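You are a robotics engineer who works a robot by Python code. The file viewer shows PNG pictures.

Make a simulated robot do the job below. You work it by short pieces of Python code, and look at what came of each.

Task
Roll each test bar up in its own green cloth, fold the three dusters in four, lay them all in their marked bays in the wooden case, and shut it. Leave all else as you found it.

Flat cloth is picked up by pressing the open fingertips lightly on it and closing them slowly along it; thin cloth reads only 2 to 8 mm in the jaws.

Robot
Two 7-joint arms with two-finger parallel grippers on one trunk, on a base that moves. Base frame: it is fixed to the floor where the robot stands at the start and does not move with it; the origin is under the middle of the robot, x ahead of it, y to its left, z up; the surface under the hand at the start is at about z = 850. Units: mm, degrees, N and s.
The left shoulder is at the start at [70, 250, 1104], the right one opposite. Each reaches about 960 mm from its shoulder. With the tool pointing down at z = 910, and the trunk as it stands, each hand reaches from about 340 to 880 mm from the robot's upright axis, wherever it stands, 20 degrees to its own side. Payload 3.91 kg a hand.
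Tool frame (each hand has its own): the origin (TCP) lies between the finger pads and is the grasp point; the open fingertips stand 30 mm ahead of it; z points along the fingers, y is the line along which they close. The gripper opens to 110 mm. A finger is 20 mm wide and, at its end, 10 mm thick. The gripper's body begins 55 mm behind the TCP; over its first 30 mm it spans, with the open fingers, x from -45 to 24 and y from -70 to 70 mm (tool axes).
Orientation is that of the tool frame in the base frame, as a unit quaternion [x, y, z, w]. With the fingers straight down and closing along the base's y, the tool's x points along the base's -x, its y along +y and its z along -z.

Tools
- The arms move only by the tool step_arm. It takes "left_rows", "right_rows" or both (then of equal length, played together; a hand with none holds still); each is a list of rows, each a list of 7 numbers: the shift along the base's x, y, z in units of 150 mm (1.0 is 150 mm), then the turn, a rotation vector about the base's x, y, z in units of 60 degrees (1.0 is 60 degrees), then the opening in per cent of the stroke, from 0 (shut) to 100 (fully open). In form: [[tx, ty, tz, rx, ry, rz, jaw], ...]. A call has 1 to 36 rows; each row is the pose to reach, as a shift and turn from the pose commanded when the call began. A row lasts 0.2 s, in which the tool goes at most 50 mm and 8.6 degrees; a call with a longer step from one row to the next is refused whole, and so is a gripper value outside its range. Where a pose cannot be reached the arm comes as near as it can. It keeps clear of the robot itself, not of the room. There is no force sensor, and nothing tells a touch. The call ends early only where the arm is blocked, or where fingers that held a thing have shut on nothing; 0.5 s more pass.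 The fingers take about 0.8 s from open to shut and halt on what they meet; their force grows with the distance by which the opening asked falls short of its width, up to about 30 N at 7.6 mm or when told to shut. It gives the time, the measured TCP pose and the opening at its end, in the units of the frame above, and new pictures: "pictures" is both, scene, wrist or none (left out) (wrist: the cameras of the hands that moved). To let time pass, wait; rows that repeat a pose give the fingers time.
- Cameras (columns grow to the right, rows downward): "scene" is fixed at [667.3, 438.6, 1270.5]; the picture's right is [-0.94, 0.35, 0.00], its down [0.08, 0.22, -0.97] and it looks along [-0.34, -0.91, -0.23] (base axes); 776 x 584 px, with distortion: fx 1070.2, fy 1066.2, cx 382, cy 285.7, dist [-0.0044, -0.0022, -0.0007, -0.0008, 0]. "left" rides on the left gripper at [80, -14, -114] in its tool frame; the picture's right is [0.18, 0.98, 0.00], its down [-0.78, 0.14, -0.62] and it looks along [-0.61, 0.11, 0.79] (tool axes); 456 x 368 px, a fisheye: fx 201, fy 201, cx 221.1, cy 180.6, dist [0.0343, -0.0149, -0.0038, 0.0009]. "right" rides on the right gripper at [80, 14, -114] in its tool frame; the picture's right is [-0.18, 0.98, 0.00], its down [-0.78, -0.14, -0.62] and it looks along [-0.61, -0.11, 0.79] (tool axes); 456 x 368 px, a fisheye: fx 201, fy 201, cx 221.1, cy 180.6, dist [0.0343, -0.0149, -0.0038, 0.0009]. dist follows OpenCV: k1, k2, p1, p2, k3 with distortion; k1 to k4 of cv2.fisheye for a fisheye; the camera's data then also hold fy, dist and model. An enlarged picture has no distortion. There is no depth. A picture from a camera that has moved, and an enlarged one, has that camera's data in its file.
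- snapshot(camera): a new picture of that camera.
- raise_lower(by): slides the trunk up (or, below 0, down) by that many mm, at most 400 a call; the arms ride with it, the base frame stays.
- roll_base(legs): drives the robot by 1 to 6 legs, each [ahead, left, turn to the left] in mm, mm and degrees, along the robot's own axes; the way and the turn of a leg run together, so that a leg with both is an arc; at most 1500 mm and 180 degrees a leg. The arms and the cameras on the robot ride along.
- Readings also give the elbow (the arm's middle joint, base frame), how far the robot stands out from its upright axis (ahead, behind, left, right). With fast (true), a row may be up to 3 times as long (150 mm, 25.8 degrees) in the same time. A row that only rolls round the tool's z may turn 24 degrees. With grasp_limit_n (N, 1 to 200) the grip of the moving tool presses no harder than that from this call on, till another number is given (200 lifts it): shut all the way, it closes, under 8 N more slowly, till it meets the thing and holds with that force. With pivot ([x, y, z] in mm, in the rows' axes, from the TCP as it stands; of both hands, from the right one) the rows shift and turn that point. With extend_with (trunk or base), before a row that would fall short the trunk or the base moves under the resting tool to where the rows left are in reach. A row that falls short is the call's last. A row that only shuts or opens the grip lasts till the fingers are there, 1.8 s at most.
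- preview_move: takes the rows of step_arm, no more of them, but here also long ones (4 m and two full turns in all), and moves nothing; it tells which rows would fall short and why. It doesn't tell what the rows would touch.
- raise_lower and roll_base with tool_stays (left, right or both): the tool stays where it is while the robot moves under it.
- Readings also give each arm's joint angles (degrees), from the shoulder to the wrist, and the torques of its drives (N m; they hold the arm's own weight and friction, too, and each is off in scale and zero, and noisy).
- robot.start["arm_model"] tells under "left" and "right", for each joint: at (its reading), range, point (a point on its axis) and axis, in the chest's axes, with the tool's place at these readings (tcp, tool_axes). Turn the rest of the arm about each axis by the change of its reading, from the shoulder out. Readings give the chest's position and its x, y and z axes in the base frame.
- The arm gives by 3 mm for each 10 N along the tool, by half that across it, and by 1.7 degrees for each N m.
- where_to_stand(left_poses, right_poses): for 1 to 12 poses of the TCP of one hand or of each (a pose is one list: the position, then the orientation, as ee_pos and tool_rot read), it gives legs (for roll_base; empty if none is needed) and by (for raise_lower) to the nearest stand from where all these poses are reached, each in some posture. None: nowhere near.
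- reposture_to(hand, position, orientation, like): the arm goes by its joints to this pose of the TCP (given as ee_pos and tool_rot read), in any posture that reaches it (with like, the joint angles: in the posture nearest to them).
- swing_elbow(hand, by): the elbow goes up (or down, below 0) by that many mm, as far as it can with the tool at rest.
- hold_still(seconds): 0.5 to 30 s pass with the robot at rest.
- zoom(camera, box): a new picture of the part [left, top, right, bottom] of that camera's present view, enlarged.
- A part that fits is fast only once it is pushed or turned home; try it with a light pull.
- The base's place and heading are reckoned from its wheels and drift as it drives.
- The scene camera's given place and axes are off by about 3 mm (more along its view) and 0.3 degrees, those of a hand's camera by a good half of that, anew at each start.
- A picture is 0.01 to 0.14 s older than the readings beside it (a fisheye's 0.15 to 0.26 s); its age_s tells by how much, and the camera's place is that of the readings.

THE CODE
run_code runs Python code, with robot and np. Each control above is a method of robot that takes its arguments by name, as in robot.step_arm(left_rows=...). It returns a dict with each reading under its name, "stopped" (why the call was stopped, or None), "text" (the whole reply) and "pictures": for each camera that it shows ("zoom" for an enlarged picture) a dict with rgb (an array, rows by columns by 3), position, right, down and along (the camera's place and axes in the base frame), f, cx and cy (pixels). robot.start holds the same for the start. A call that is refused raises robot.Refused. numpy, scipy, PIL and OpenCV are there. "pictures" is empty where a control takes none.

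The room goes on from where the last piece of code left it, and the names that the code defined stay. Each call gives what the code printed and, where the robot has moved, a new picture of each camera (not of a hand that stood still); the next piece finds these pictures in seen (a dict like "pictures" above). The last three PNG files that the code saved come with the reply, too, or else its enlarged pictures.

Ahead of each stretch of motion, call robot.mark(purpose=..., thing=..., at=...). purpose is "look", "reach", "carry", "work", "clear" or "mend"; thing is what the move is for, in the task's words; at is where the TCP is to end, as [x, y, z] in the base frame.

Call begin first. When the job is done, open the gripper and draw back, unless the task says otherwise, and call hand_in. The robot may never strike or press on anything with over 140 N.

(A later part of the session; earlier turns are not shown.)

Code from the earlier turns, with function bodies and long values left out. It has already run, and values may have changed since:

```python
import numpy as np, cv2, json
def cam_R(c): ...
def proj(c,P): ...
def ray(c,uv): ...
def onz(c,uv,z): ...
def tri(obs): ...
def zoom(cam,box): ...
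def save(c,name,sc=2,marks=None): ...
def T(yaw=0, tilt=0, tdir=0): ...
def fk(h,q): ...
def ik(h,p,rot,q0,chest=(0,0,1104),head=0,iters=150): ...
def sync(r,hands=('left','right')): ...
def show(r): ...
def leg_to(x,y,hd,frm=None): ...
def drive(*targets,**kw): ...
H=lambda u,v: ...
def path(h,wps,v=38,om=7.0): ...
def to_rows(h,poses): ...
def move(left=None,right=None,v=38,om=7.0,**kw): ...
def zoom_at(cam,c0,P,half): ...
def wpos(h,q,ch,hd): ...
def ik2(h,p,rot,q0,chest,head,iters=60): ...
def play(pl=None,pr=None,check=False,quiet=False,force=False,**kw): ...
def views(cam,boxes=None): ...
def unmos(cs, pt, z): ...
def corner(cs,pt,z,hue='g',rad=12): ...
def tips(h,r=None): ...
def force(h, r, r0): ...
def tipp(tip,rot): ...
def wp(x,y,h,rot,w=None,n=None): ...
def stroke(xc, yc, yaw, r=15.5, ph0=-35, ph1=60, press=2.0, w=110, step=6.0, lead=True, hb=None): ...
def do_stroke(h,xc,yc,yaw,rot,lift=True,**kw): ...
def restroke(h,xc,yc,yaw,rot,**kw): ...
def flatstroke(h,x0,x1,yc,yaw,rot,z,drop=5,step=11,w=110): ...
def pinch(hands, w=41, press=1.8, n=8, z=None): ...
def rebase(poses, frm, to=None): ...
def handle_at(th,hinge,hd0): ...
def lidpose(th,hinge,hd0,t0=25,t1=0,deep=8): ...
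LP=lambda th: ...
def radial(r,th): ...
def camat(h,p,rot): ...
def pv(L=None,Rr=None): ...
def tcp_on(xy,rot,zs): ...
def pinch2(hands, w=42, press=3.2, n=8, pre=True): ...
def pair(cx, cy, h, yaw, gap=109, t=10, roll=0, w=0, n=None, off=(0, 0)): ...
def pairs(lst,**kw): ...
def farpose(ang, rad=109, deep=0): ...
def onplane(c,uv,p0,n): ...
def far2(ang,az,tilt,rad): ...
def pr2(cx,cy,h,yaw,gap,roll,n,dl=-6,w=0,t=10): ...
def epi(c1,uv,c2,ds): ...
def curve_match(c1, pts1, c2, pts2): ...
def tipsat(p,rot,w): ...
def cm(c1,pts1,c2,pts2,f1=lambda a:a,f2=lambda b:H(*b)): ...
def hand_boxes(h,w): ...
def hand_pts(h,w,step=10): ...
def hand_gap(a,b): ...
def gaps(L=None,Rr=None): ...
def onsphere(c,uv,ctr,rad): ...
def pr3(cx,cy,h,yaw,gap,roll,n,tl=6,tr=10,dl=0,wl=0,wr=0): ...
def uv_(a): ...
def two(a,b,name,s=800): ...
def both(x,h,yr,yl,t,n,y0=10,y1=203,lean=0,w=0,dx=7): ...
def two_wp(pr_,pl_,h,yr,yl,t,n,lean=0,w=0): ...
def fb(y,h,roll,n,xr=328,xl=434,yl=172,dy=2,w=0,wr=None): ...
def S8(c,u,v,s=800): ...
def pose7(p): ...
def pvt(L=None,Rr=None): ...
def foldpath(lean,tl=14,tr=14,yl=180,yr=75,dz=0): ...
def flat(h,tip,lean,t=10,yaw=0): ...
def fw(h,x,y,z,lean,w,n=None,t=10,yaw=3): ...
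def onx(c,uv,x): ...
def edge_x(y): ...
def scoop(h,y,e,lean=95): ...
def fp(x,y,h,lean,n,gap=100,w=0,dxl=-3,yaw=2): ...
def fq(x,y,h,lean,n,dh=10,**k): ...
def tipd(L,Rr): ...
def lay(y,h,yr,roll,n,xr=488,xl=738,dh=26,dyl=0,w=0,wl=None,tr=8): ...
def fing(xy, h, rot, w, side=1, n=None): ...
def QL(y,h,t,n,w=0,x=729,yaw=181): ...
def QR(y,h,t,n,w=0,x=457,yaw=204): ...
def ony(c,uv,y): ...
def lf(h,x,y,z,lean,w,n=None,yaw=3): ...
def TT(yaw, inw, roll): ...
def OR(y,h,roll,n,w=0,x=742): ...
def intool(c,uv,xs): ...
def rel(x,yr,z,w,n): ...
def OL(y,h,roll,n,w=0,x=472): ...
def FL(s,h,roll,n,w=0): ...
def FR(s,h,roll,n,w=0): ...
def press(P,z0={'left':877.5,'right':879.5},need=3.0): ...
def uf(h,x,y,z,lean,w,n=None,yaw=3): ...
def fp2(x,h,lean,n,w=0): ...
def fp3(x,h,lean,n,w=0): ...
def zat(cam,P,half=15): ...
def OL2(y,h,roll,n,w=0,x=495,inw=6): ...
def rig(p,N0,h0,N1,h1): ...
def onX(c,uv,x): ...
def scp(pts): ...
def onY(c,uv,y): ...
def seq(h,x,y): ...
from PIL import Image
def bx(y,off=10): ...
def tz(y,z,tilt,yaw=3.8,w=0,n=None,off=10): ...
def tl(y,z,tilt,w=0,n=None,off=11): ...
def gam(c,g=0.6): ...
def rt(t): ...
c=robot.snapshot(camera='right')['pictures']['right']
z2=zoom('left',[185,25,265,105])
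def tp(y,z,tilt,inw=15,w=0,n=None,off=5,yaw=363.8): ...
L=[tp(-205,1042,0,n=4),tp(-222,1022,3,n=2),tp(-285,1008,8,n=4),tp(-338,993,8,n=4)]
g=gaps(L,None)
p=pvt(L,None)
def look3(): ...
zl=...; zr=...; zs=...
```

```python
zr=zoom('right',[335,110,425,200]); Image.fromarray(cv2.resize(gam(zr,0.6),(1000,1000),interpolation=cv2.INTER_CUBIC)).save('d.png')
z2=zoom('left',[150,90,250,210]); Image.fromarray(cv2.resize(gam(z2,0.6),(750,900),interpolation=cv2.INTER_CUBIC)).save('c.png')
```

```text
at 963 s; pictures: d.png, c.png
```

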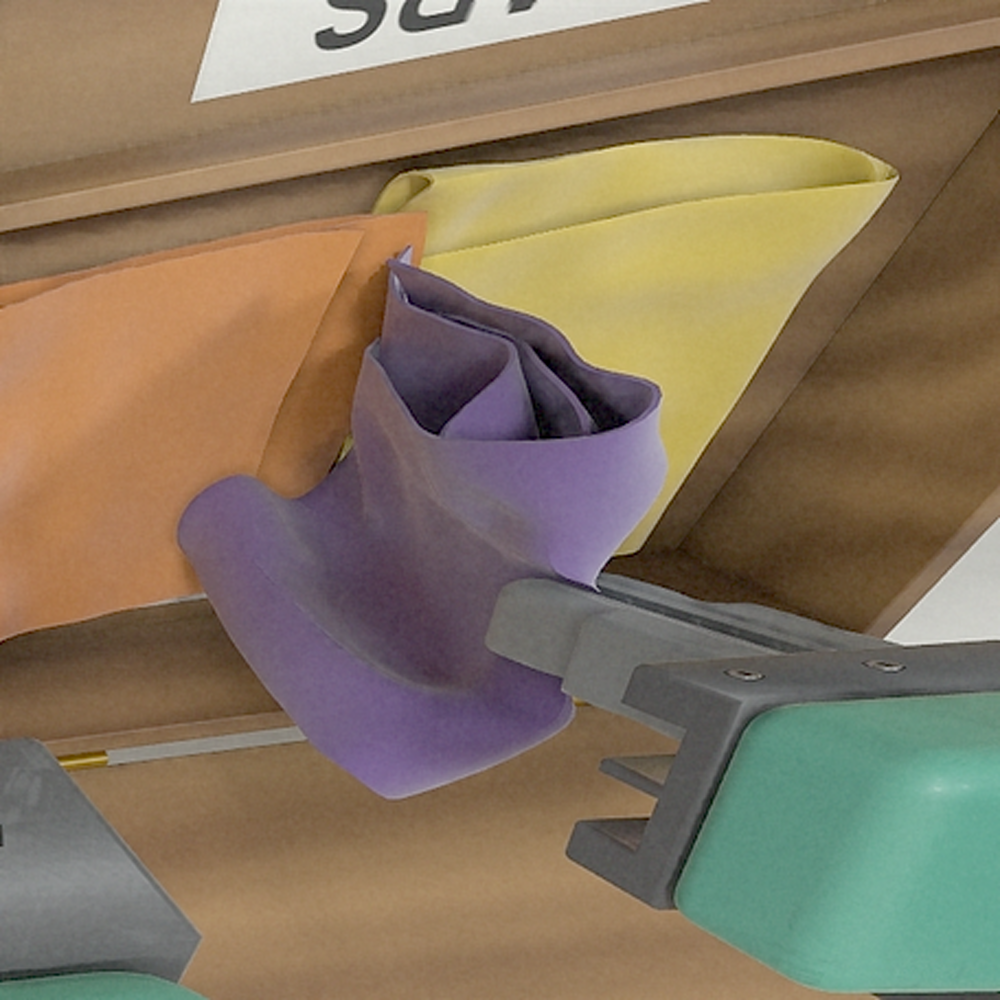

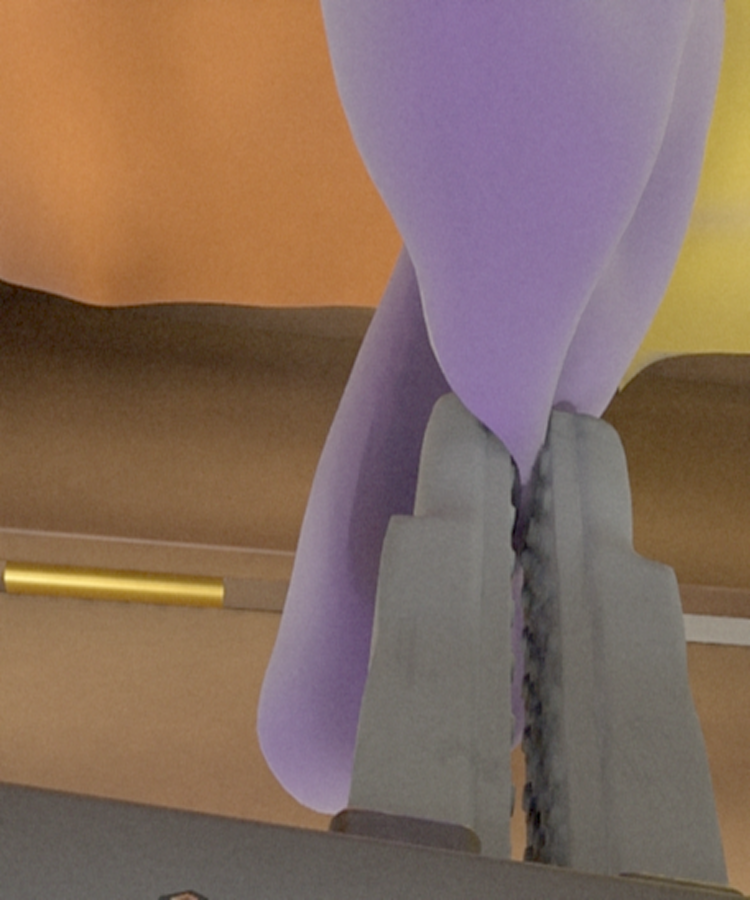

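```python
for nm,uv in [('back bottom',(240,476)),('bulge',(180,530)),('notch',(292,498)),('b3',(345,457)),('L1 front',(368,348)),('L2 front',(388,262))]:
    print(nm,[onz(zr,S8(zr,*uv,1000),z).round(0).tolist() for z in (872,885)])
cl=robot.snapshot(camera='left')['pictures']['left']
print('kink',tri([(zr,S8(zr,392,798,1000)),(z2,S8(z2,300,805,750))]))
for nm,uv in [('L4',(286,254)),('L3',(317,297)),('L2',(337,268)),('L1',(354,356))]:
    print(nm,[onz(zl,S8(zl,*uv,750),z).round(0).tolist() for z in (875,)])
k=zs['rgb'].shape[1]/886
for nm,a,b in [('L4',(286,254),(1353,563)),('L3',(317,297),(1320,653)),('L2',(337,268),(1353,693))]:
    print(nm,tri([(zl,S8(zl,*a,750)),(zs,((b[0]-750)*k,b[1]*k))]))
```

```text
back bottom [[[612.0, -334.0, 872.0]], [[605.0, -346.0, 885.0]]]
bulge [[[634.0, -348.0, 872.0]], [[626.0, -359.0, 885.0]]]
notch [[[624.0, -310.0, 872.0]], [[617.0, -322.0, 885.0]]]
b3 [[[609.0, -298.0, 872.0]], [[602.0, -311.0, 885.0]]]
L1 front [[[566.0, -310.0, 872.0]], [[560.0, -322.0, 885.0]]]
L2 front [[[536.0, -318.0, 872.0]], [[532.0, -330.0, 885.0]]]
kink (array([ 652. , -364.8, 1022.2]), array([11.3, 11.3]))
L4 [[[537.0, -329.0, 875.0]]]
L3 [[[547.0, -313.0, 875.0]]]
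L2 [[[536.0, -309.0, 875.0]]]
L1 [[[563.0, -288.0, 875.0]]]
L4 (array([ 529.3, -328.7,  879.3]), array([6.9, 6.9]))
L3 (array([ 543.4, -308.1,  863.1]), array([6.3, 6.3]))
L2 (array([ 535.1, -300.7,  852. ]), array([5.8, 5.8]))
at 963 s; pictures: none, as the robot has not moved
```

```python
L=[tp(-372,975,9,n=3),tp(-405,950,9,n=3)]
g=gaps(L,None); p=pvt(L,None); print(min(g),p)
def look3():
    zl=zoom('left',[150,10,350,210]); zs=zoom('scene',[0,380,260,584]); zr=zoom('right',[315,105,405,195])
    Image.fromarray(np.hstack([cv2.resize(gam(zl,0.65),(750,750),interpolation=cv2.INTER_CUBIC),cv2.resize(gam(zs,0.6),(956,750),interpolation=cv2.INTER_CUBIC)])).save('c.png')
    Image.fromarray(cv2.resize(gam(zr,0.6),(900,900),interpolation=cv2.INTER_CUBIC)).save('d.png')
    return zl,zs,zr
if min(g)>20 and p=='OK':
    r=move(left=L); zl,zs,zr=look3()
```

```text
86 OK
t 964.5 stopped None base [27.8, -260.2, 3.5] chest z 1268.9
  left [599.6, -410.1, 977.8] err [ 0.8 -0.5 -0.8] rot err 0.2 w 3.8 q [82, -11, -97, 72, 67, -89, 86] elb [469, -78, 1210]
  right [499.5, -651.4, 1109.4] err [-0.5 -1.4 -0.6] rot err 0.3 w 59.9 q [83, 81, -77, 122, 92, -96, 40] elb [217, -890, 1263]
at 965 s; pictures: scene, left, c.png, d.png
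```

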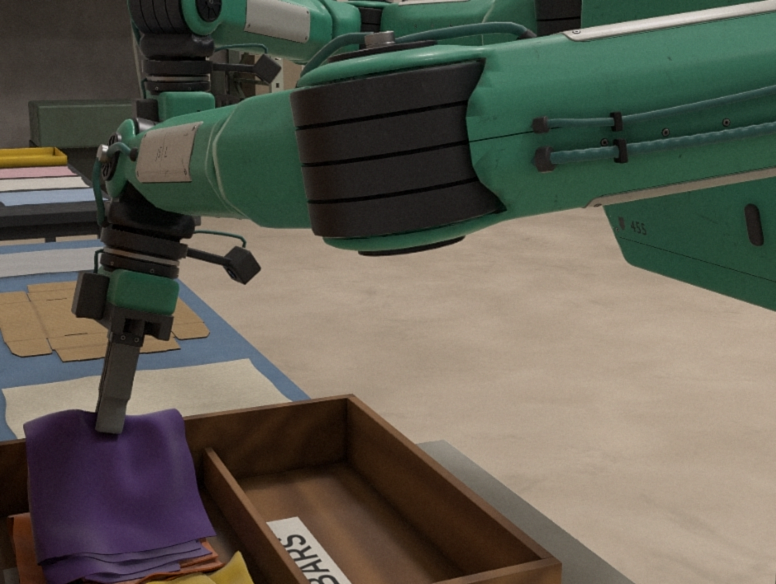

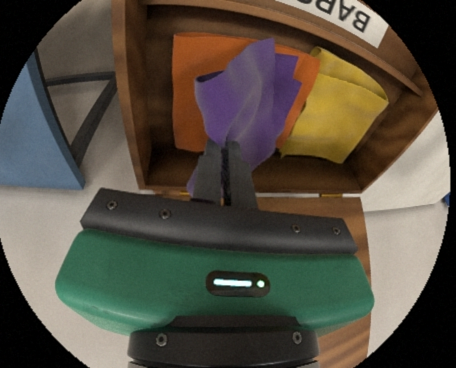

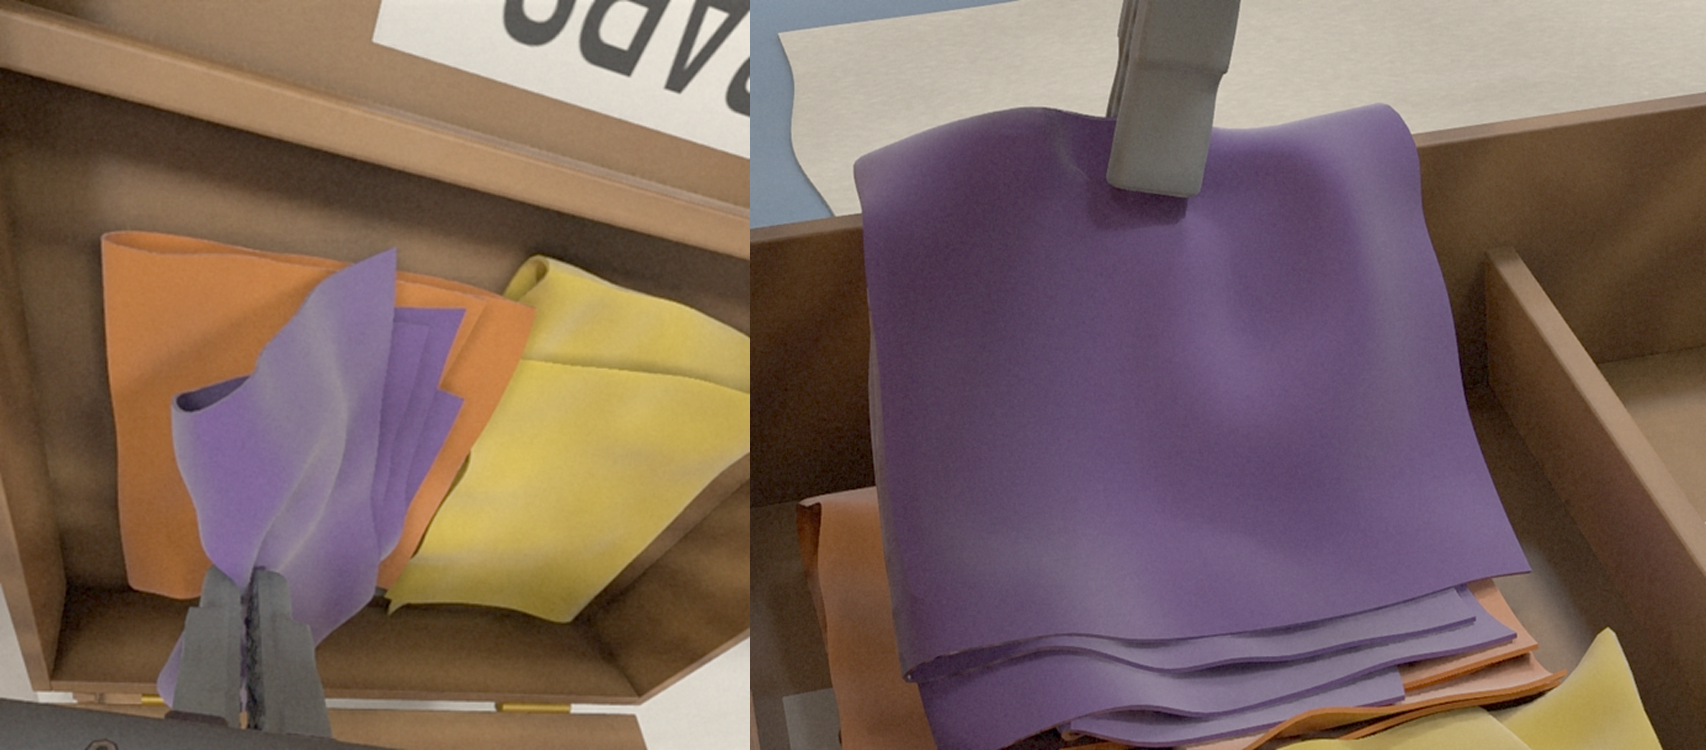

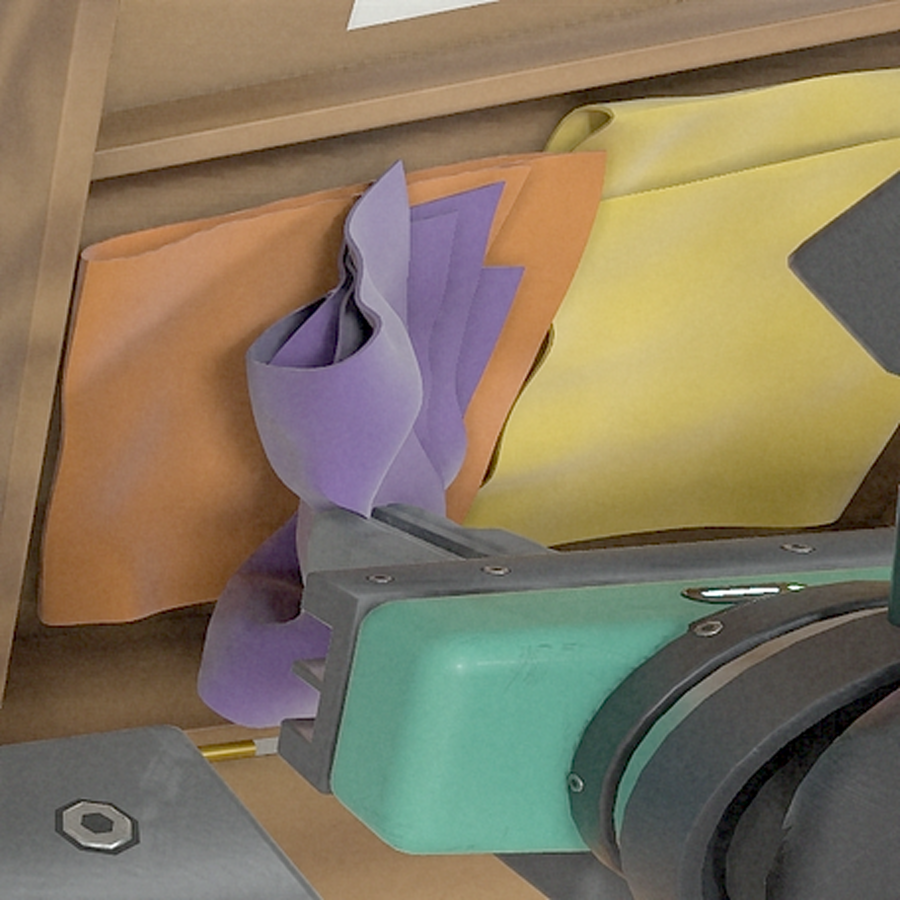

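```python
z=zoom('scene',[25,520,155,584]); Image.fromarray(cv2.resize(gam(z,0.55),(1400,int(1400*z['rgb'].shape[0]/z['rgb'].shape[1])),interpolation=cv2.INTER_CUBIC)).save('c.png')
z2=zoom('left',[235,75,315,175]); Image.fromarray(cv2.resize(gam(z2,0.6),(720,900),interpolation=cv2.INTER_CUBIC)).save('d.png')
```

```text
at 965 s; pictures: c.png, d.png
```

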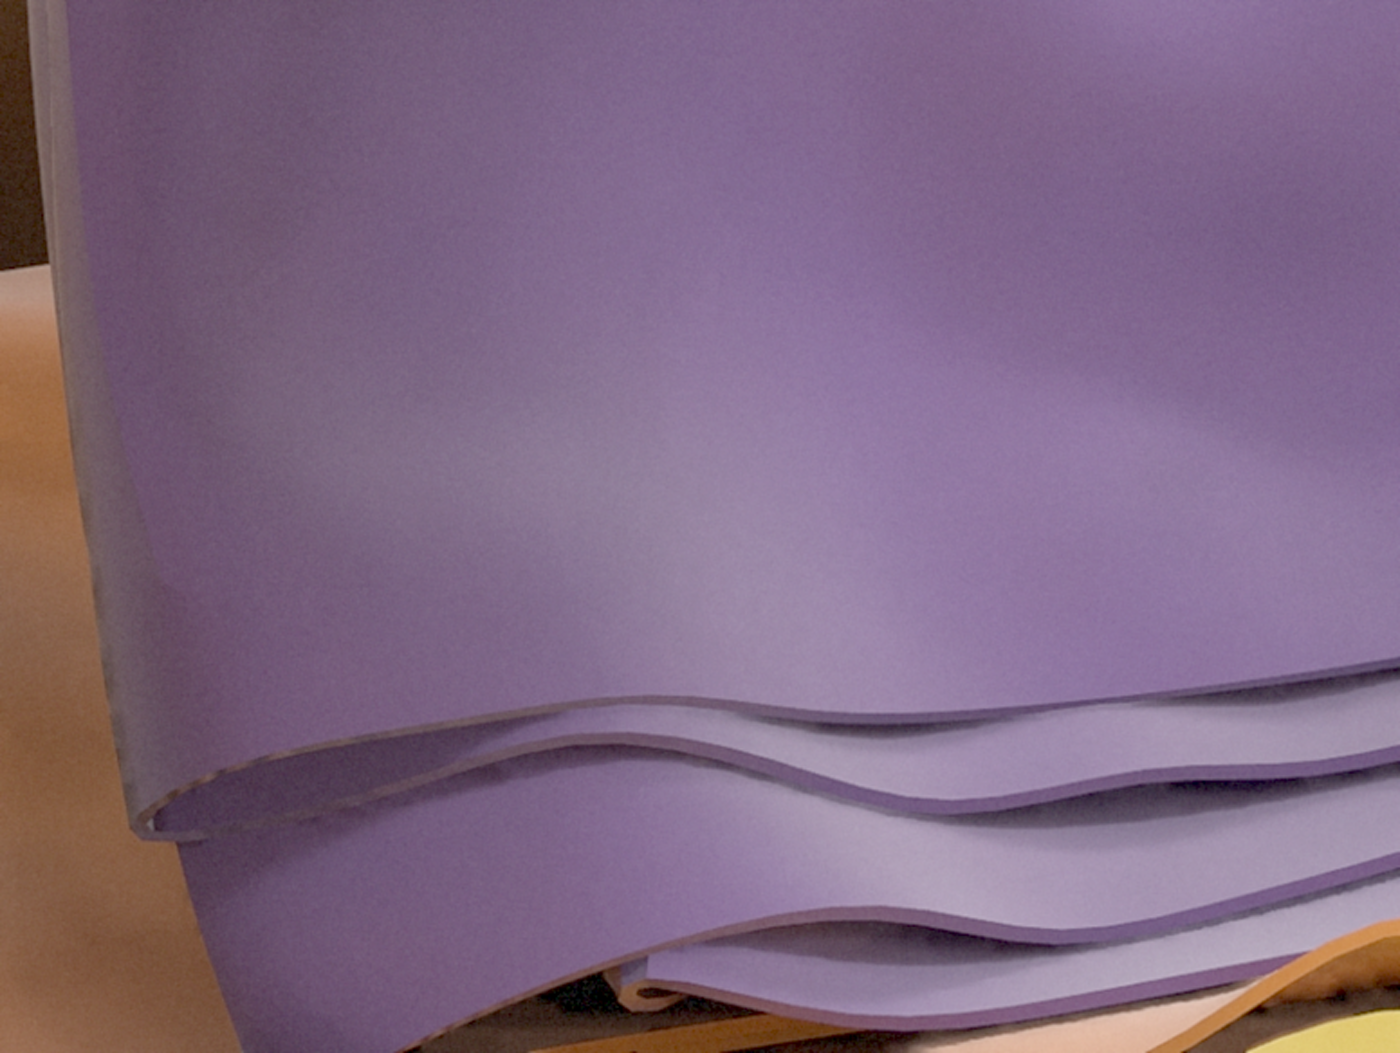

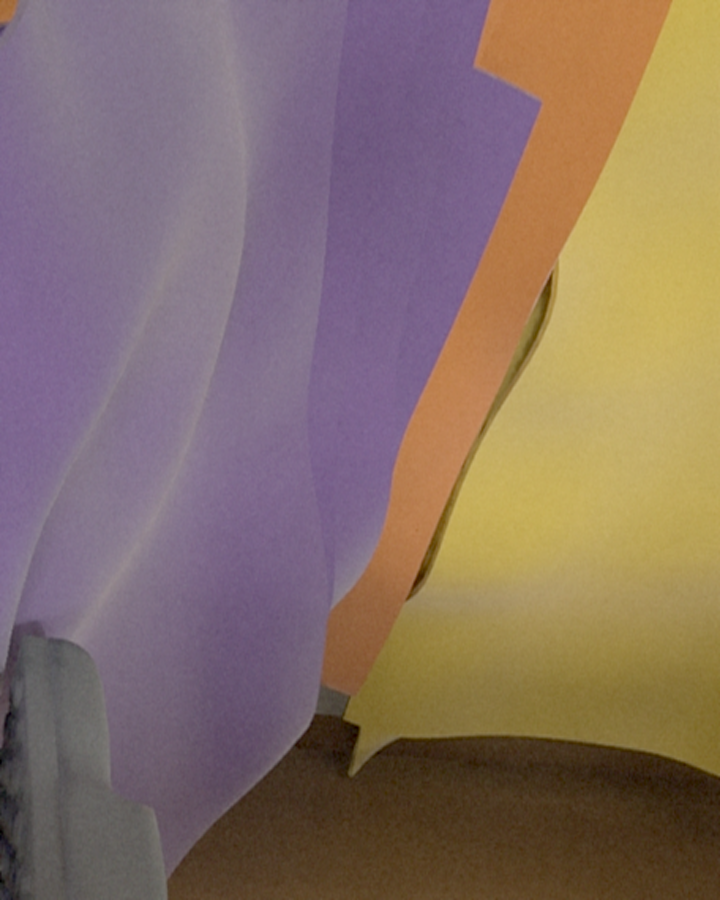

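```python
L=[tp(-402,948,9,n=2,off=20),tp(-372,946,6,n=3,off=26)]
g=gaps(L,None); p=pvt(L,None); print(min(g),p)
if min(g)>20 and p=='OK':
    r=move(left=L); zl,zs,zr=look3()
```

```text
87 OK
t 965.9 stopped None base [27.8, -260.2, 3.5] chest z 1268.7
  left [618.4, -375.4, 974.9] err [ 0.8 -0.3  0.1] rot err 0.5 w 3.8 q [82, -5, -96, 76, 67, -86, 84] elb [475, -38, 1210]
  right [499.4, -651.2, 1109.5] err [-0.6 -1.2 -0.5] rot err 0.3 w 59.9 q [83, 81, -77, 122, 92, -96, 40] elb [216, -890, 1263]
at 966 s; pictures: scene, left, c.png, d.png
```

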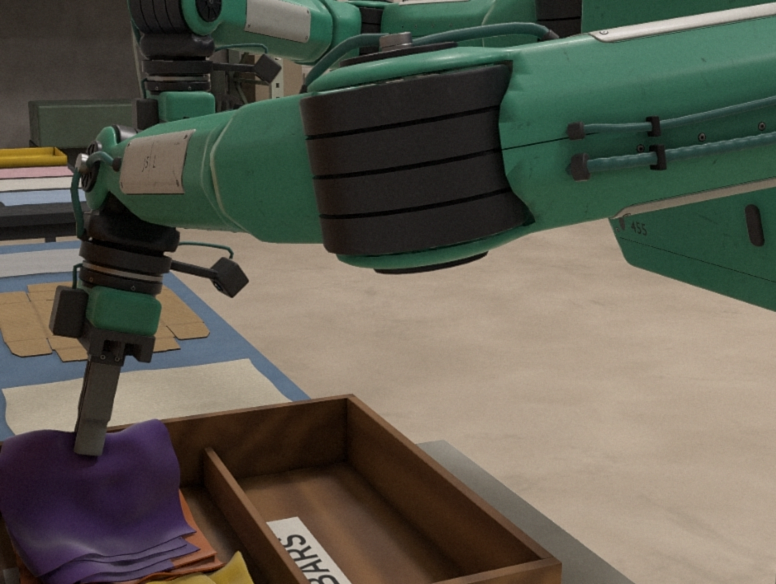

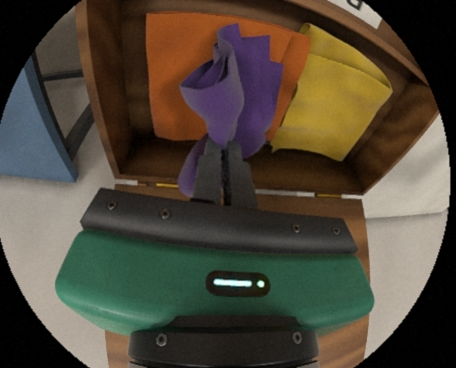

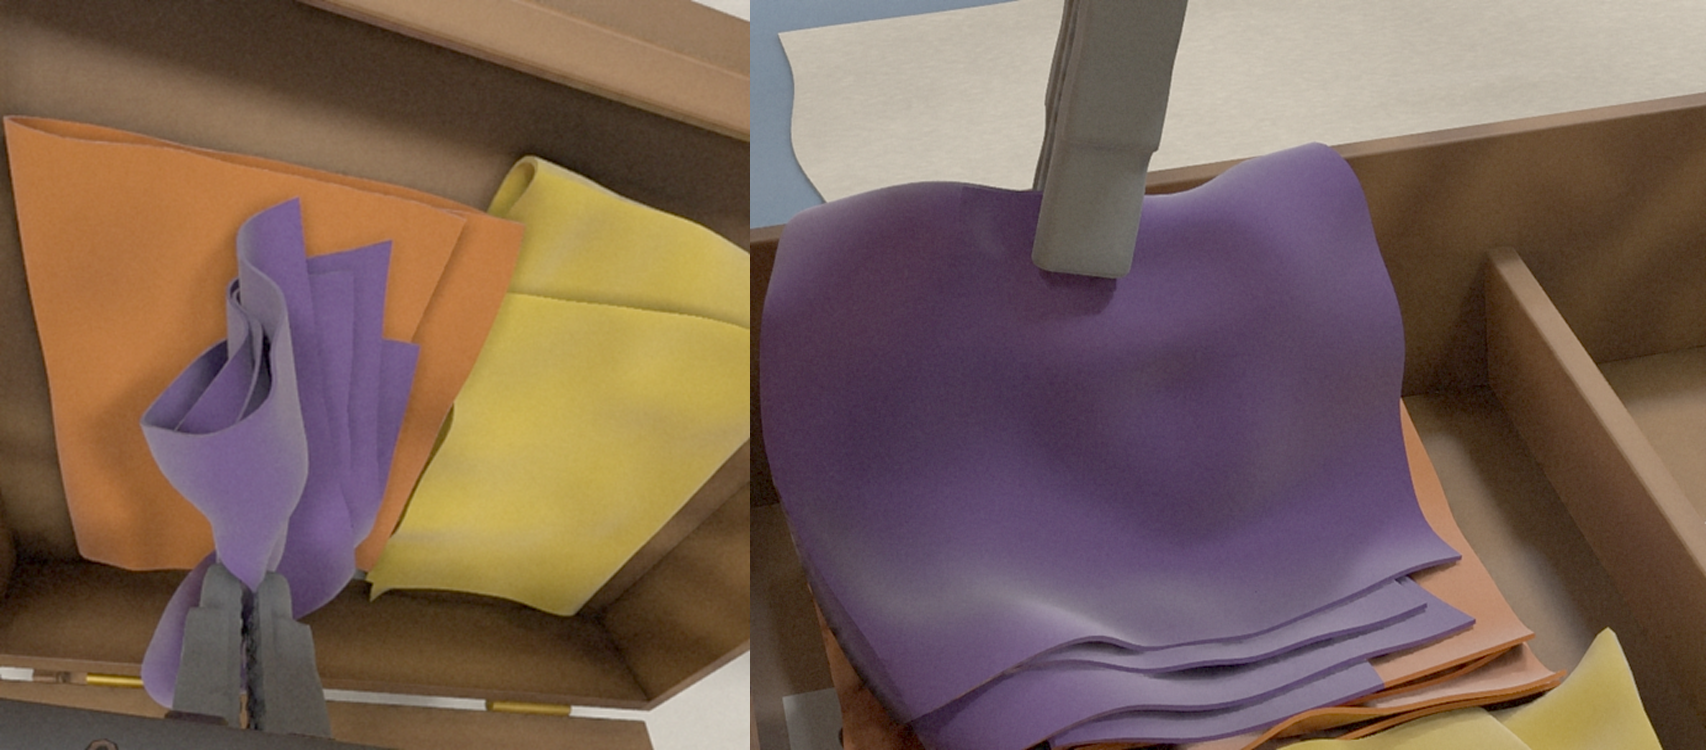

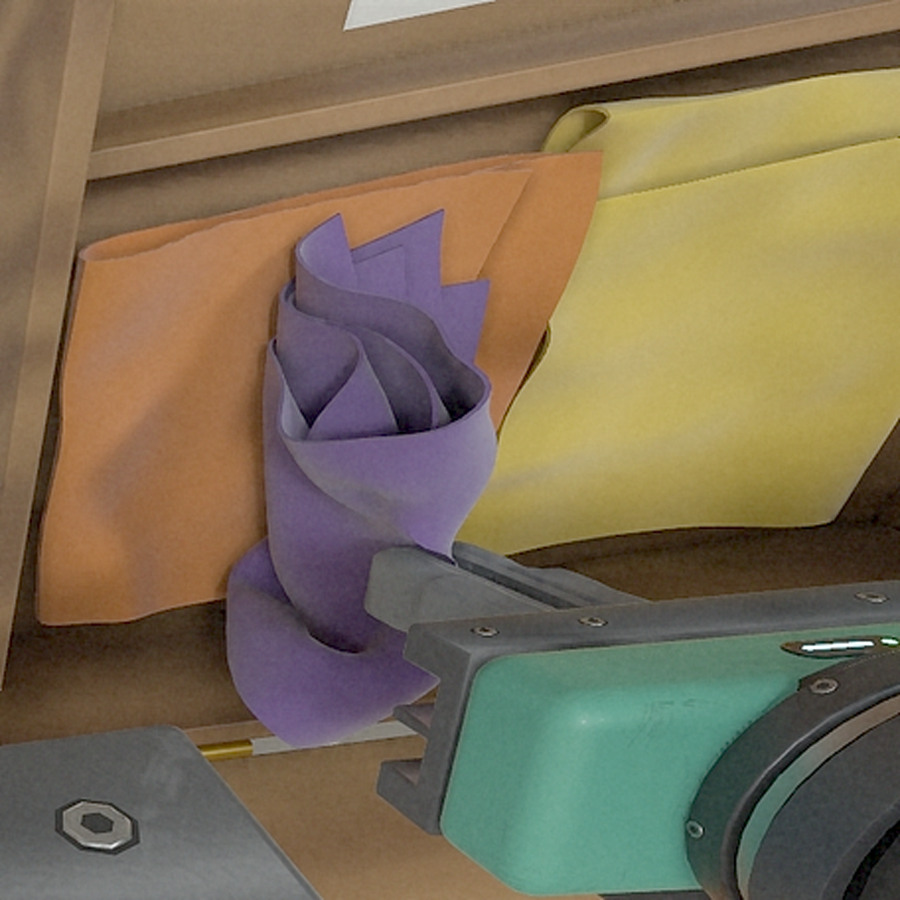

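```python
L=[tp(-362,975,5,n=2,off=16),tp(-348,1000,4,n=2,off=10)]
g=gaps(L,None); p=pvt(L,None); print(min(g),p)
if min(g)>20 and p=='OK':
    r=move(left=L); zl,zs,zr=look3()
```

```text
138 OK
t 967.7 stopped None base [27.8, -260.2, 3.5] chest z 1268.9
  left [600.7, -350.4, 1028.0] err [ 0.7 -0.3 -0.9] rot err 0.3 w 3.8 q [86, 0, -93, 86, 70, -89, 87] elb [479, 1, 1237]
  right [499.4, -651.1, 1109.5] err [-0.6 -1.1 -0.5] rot err 0.3 w 59.9 q [83, 81, -77, 122, 92, -96, 40] elb [216, -890, 1263]
at 968 s; pictures: scene, left, c.png, d.png
```

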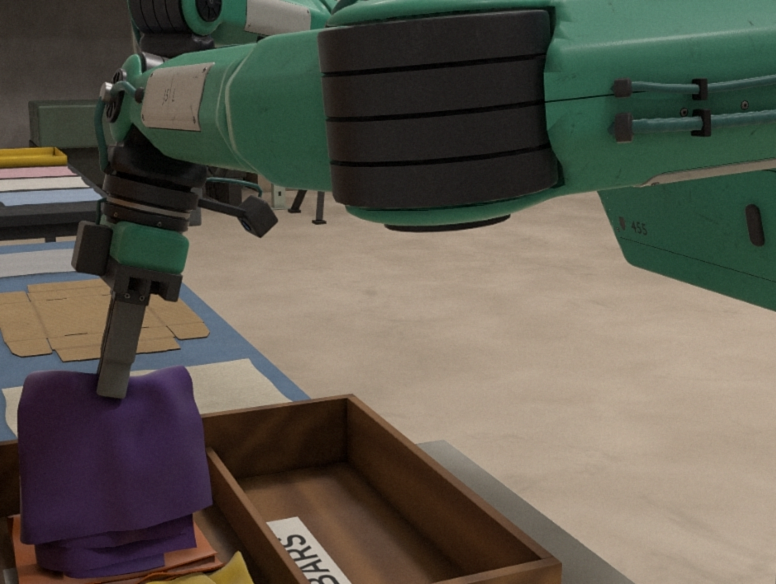

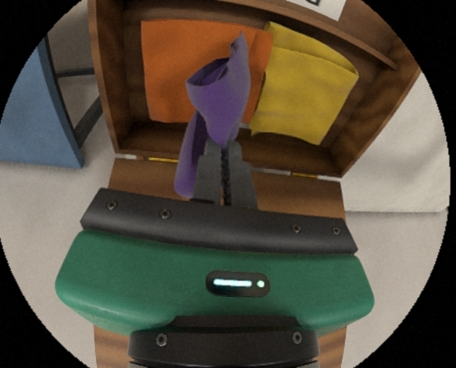

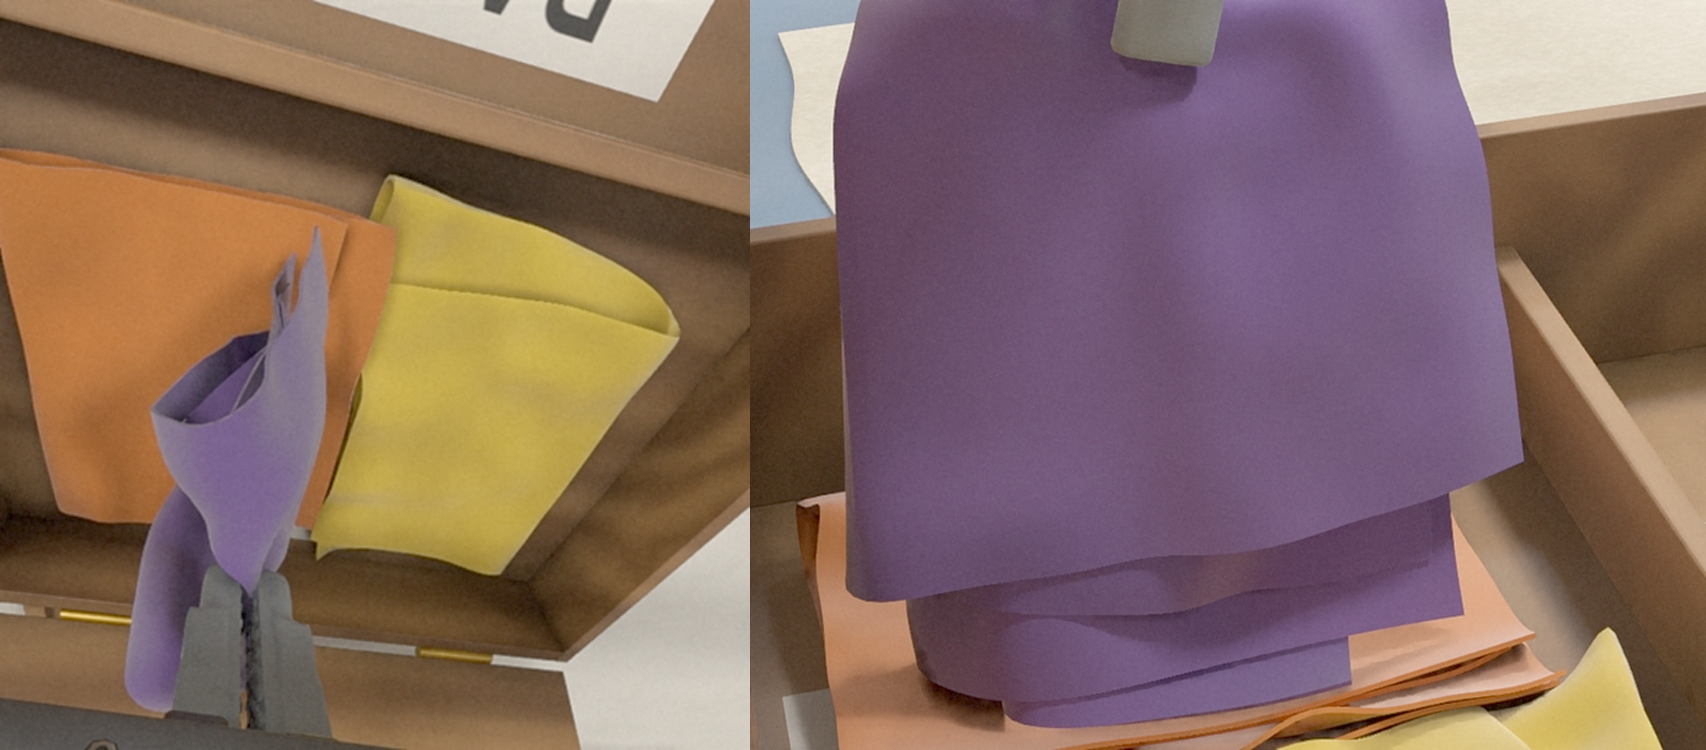

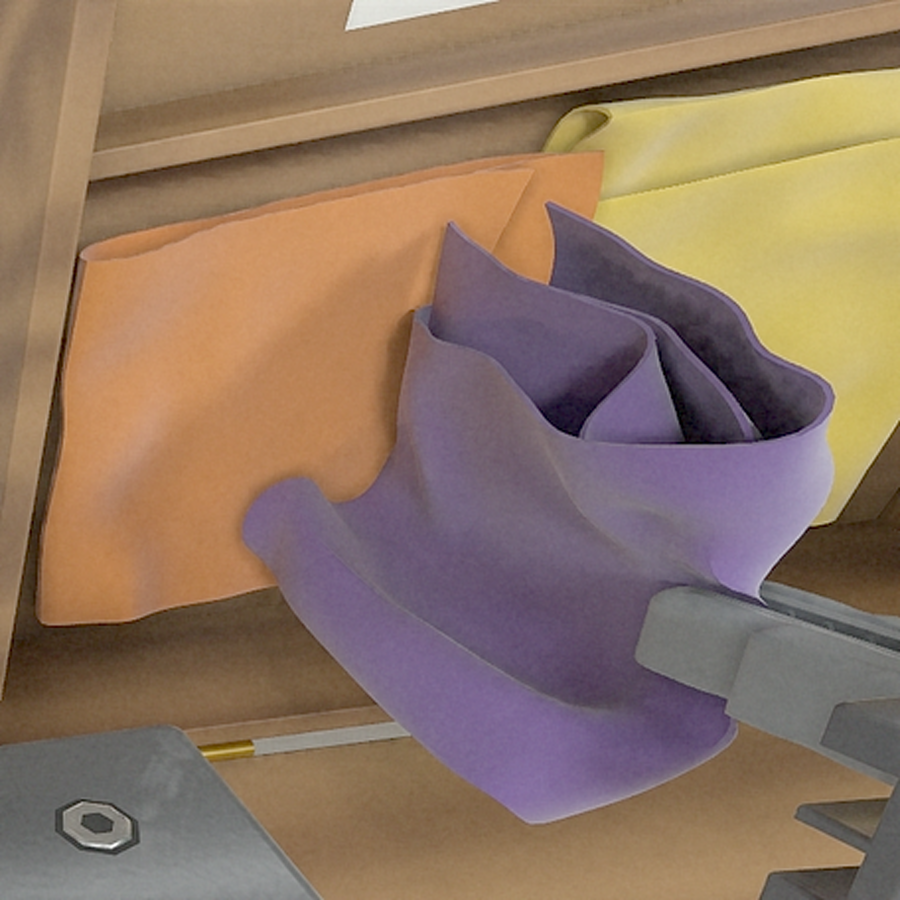

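```python
L=[tp(-335,1014,2,n=2,off=14),tp(-272,1016,0,n=3,off=26),tp(-285,1002,3,n=2,off=20),tp(-330,986,6,n=4,off=-6)]
g=gaps(L,None); p=pvt(L,None); print(min(g),p)
def look3():
    zl=zoom('left',[150,10,350,210]); zs=zoom('scene',[0,380,260,584]); zr=zoom('right',[335,105,425,195])
    Image.fromarray(np.hstack([cv2.resize(gam(zl,0.65),(750,750),interpolation=cv2.INTER_CUBIC),cv2.resize(gam(zs,0.6),(956,750),interpolation=cv2.INTER_CUBIC)])).save('c.png')
    Image.fromarray(cv2.resize(gam(zr,0.6),(900,900),interpolation=cv2.INTER_CUBIC)).save('d.png')
    return zl,zs,zr
if min(g)>20 and p=='OK':
    r=move(left=L); zl,zs,zr=look3()
```

```text
158 OK
t 972.0 stopped None base [27.8, -260.2, 3.5] chest z 1267.9
  left [583.9, -333.6, 1014.1] err [ 1.1 -0.5 -0.7] rot err 0.3 w 3.8 q [84, 2, -94, 90, 69, -90, 90] elb [478, 15, 1228]
  right [499.5, -651.3, 1109.4] err [-0.5 -1.3 -0.6] rot err 0.3 w 59.9 q [83, 81, -77, 122, 92, -96, 40] elb [216, -890, 1263]
at 972 s; pictures: scene, left, c.png, d.png
```

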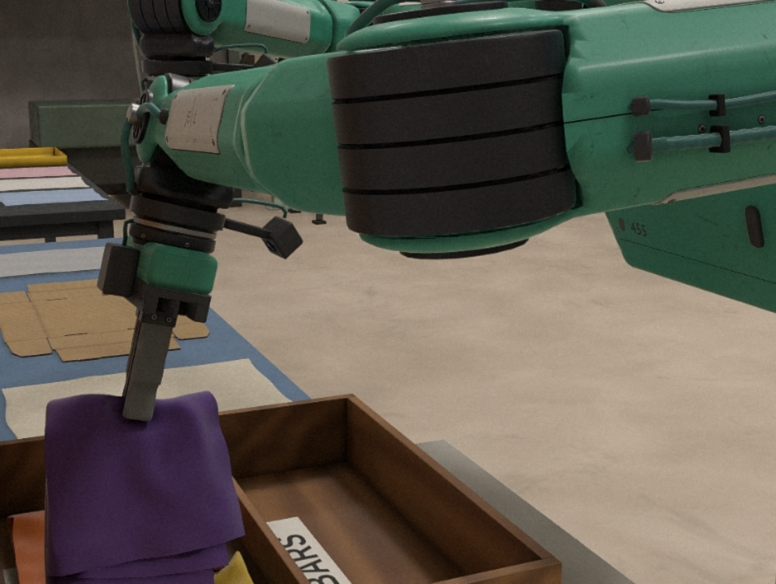

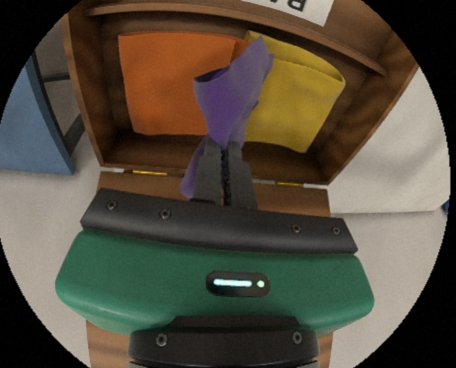

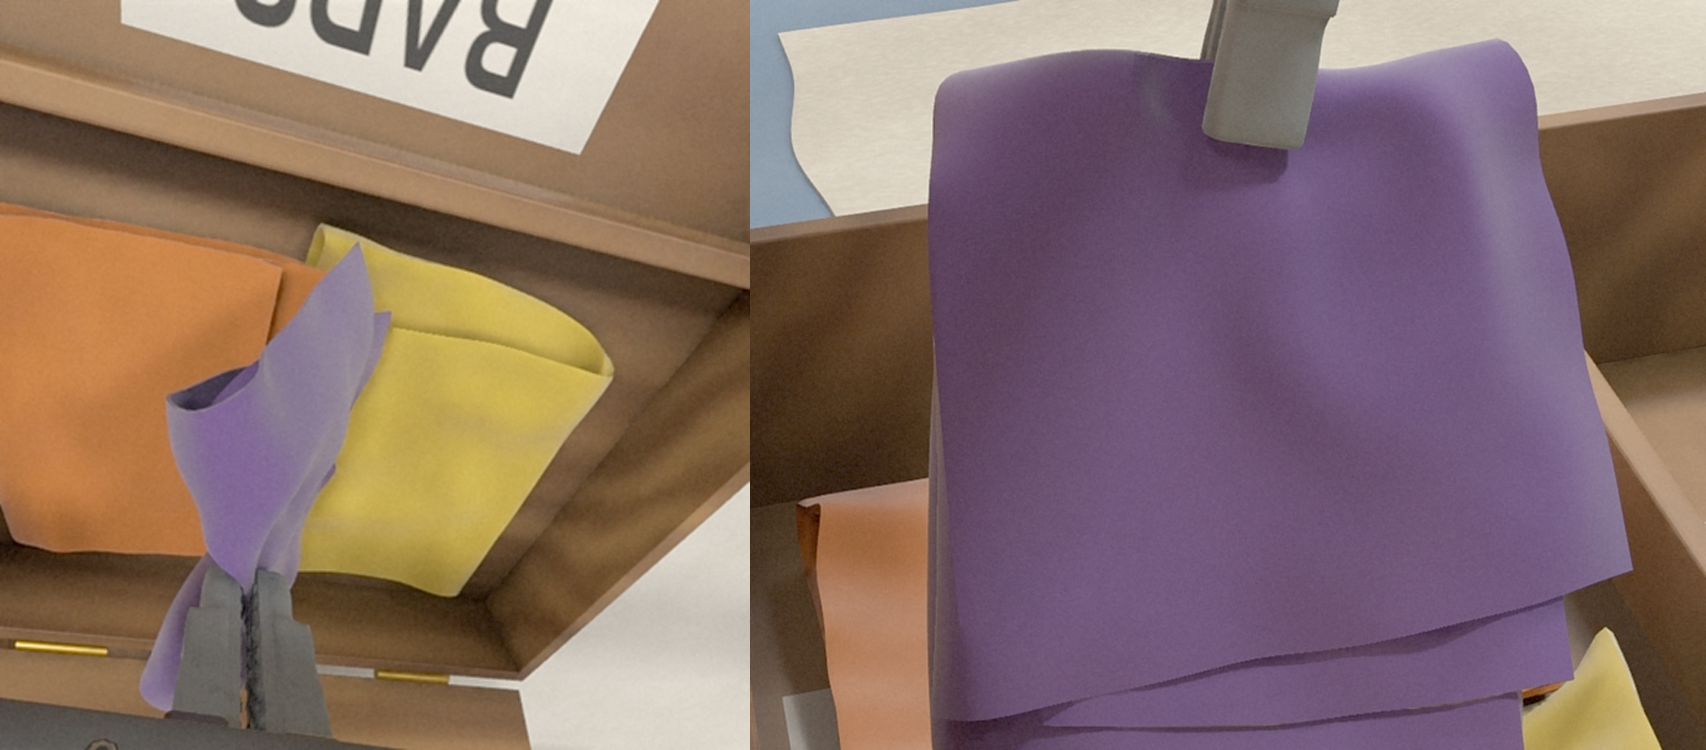

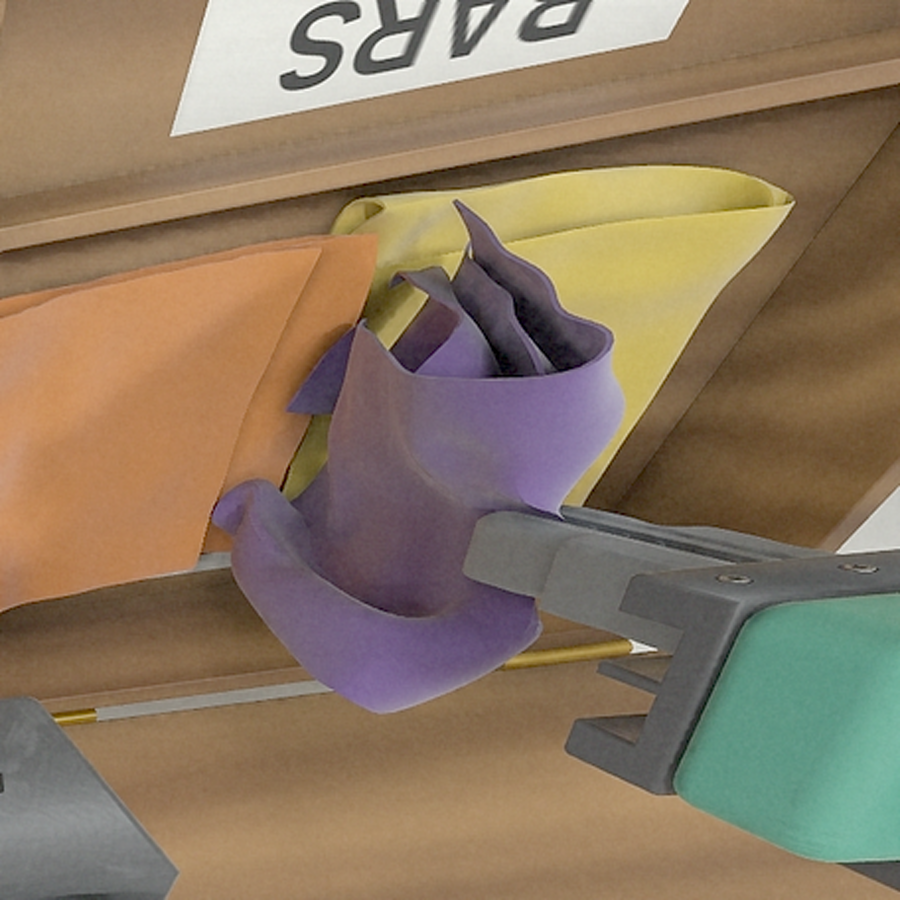

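```python
robot.mark(purpose='mend',thing='folded purple duster (corners curled under, trail it again)',at=[596,-340,1020])
L=[tp(-318,1020,2,n=2,off=0),tp(-260,1036,0,n=3,off=4),tp(-200,1034,0,n=3,off=4),tp(-212,1016,3,n=2,off=3),tp(-275,1003,8,n=4,off=5),tp(-338,989,8,n=4,off=8)]
g=gaps(L,None); p=pvt(L,None); print(min(g),p)
if min(g)>20 and p=='OK':
    r=move(left=L); zl,zs,zr=look3()
```

```text
157 OK
t 976.1 stopped None base [27.8, -260.2, 3.5] chest z 1271.0
  left [598.0, -342.7, 1017.1] err [ 0.6 -0.6 -0.6] rot err 0.2 w 3.8 q [85, 0, -94, 86, 69, -92, 87] elb [479, -3, 1232]
  right [499.5, -651.4, 1109.4] err [-0.5 -1.4 -0.6] rot err 0.3 w 59.9 q [83, 81, -77, 122, 92, -96, 40] elb [216, -890, 1265]
at 976 s; pictures: scene, left, c.png, d.png
```

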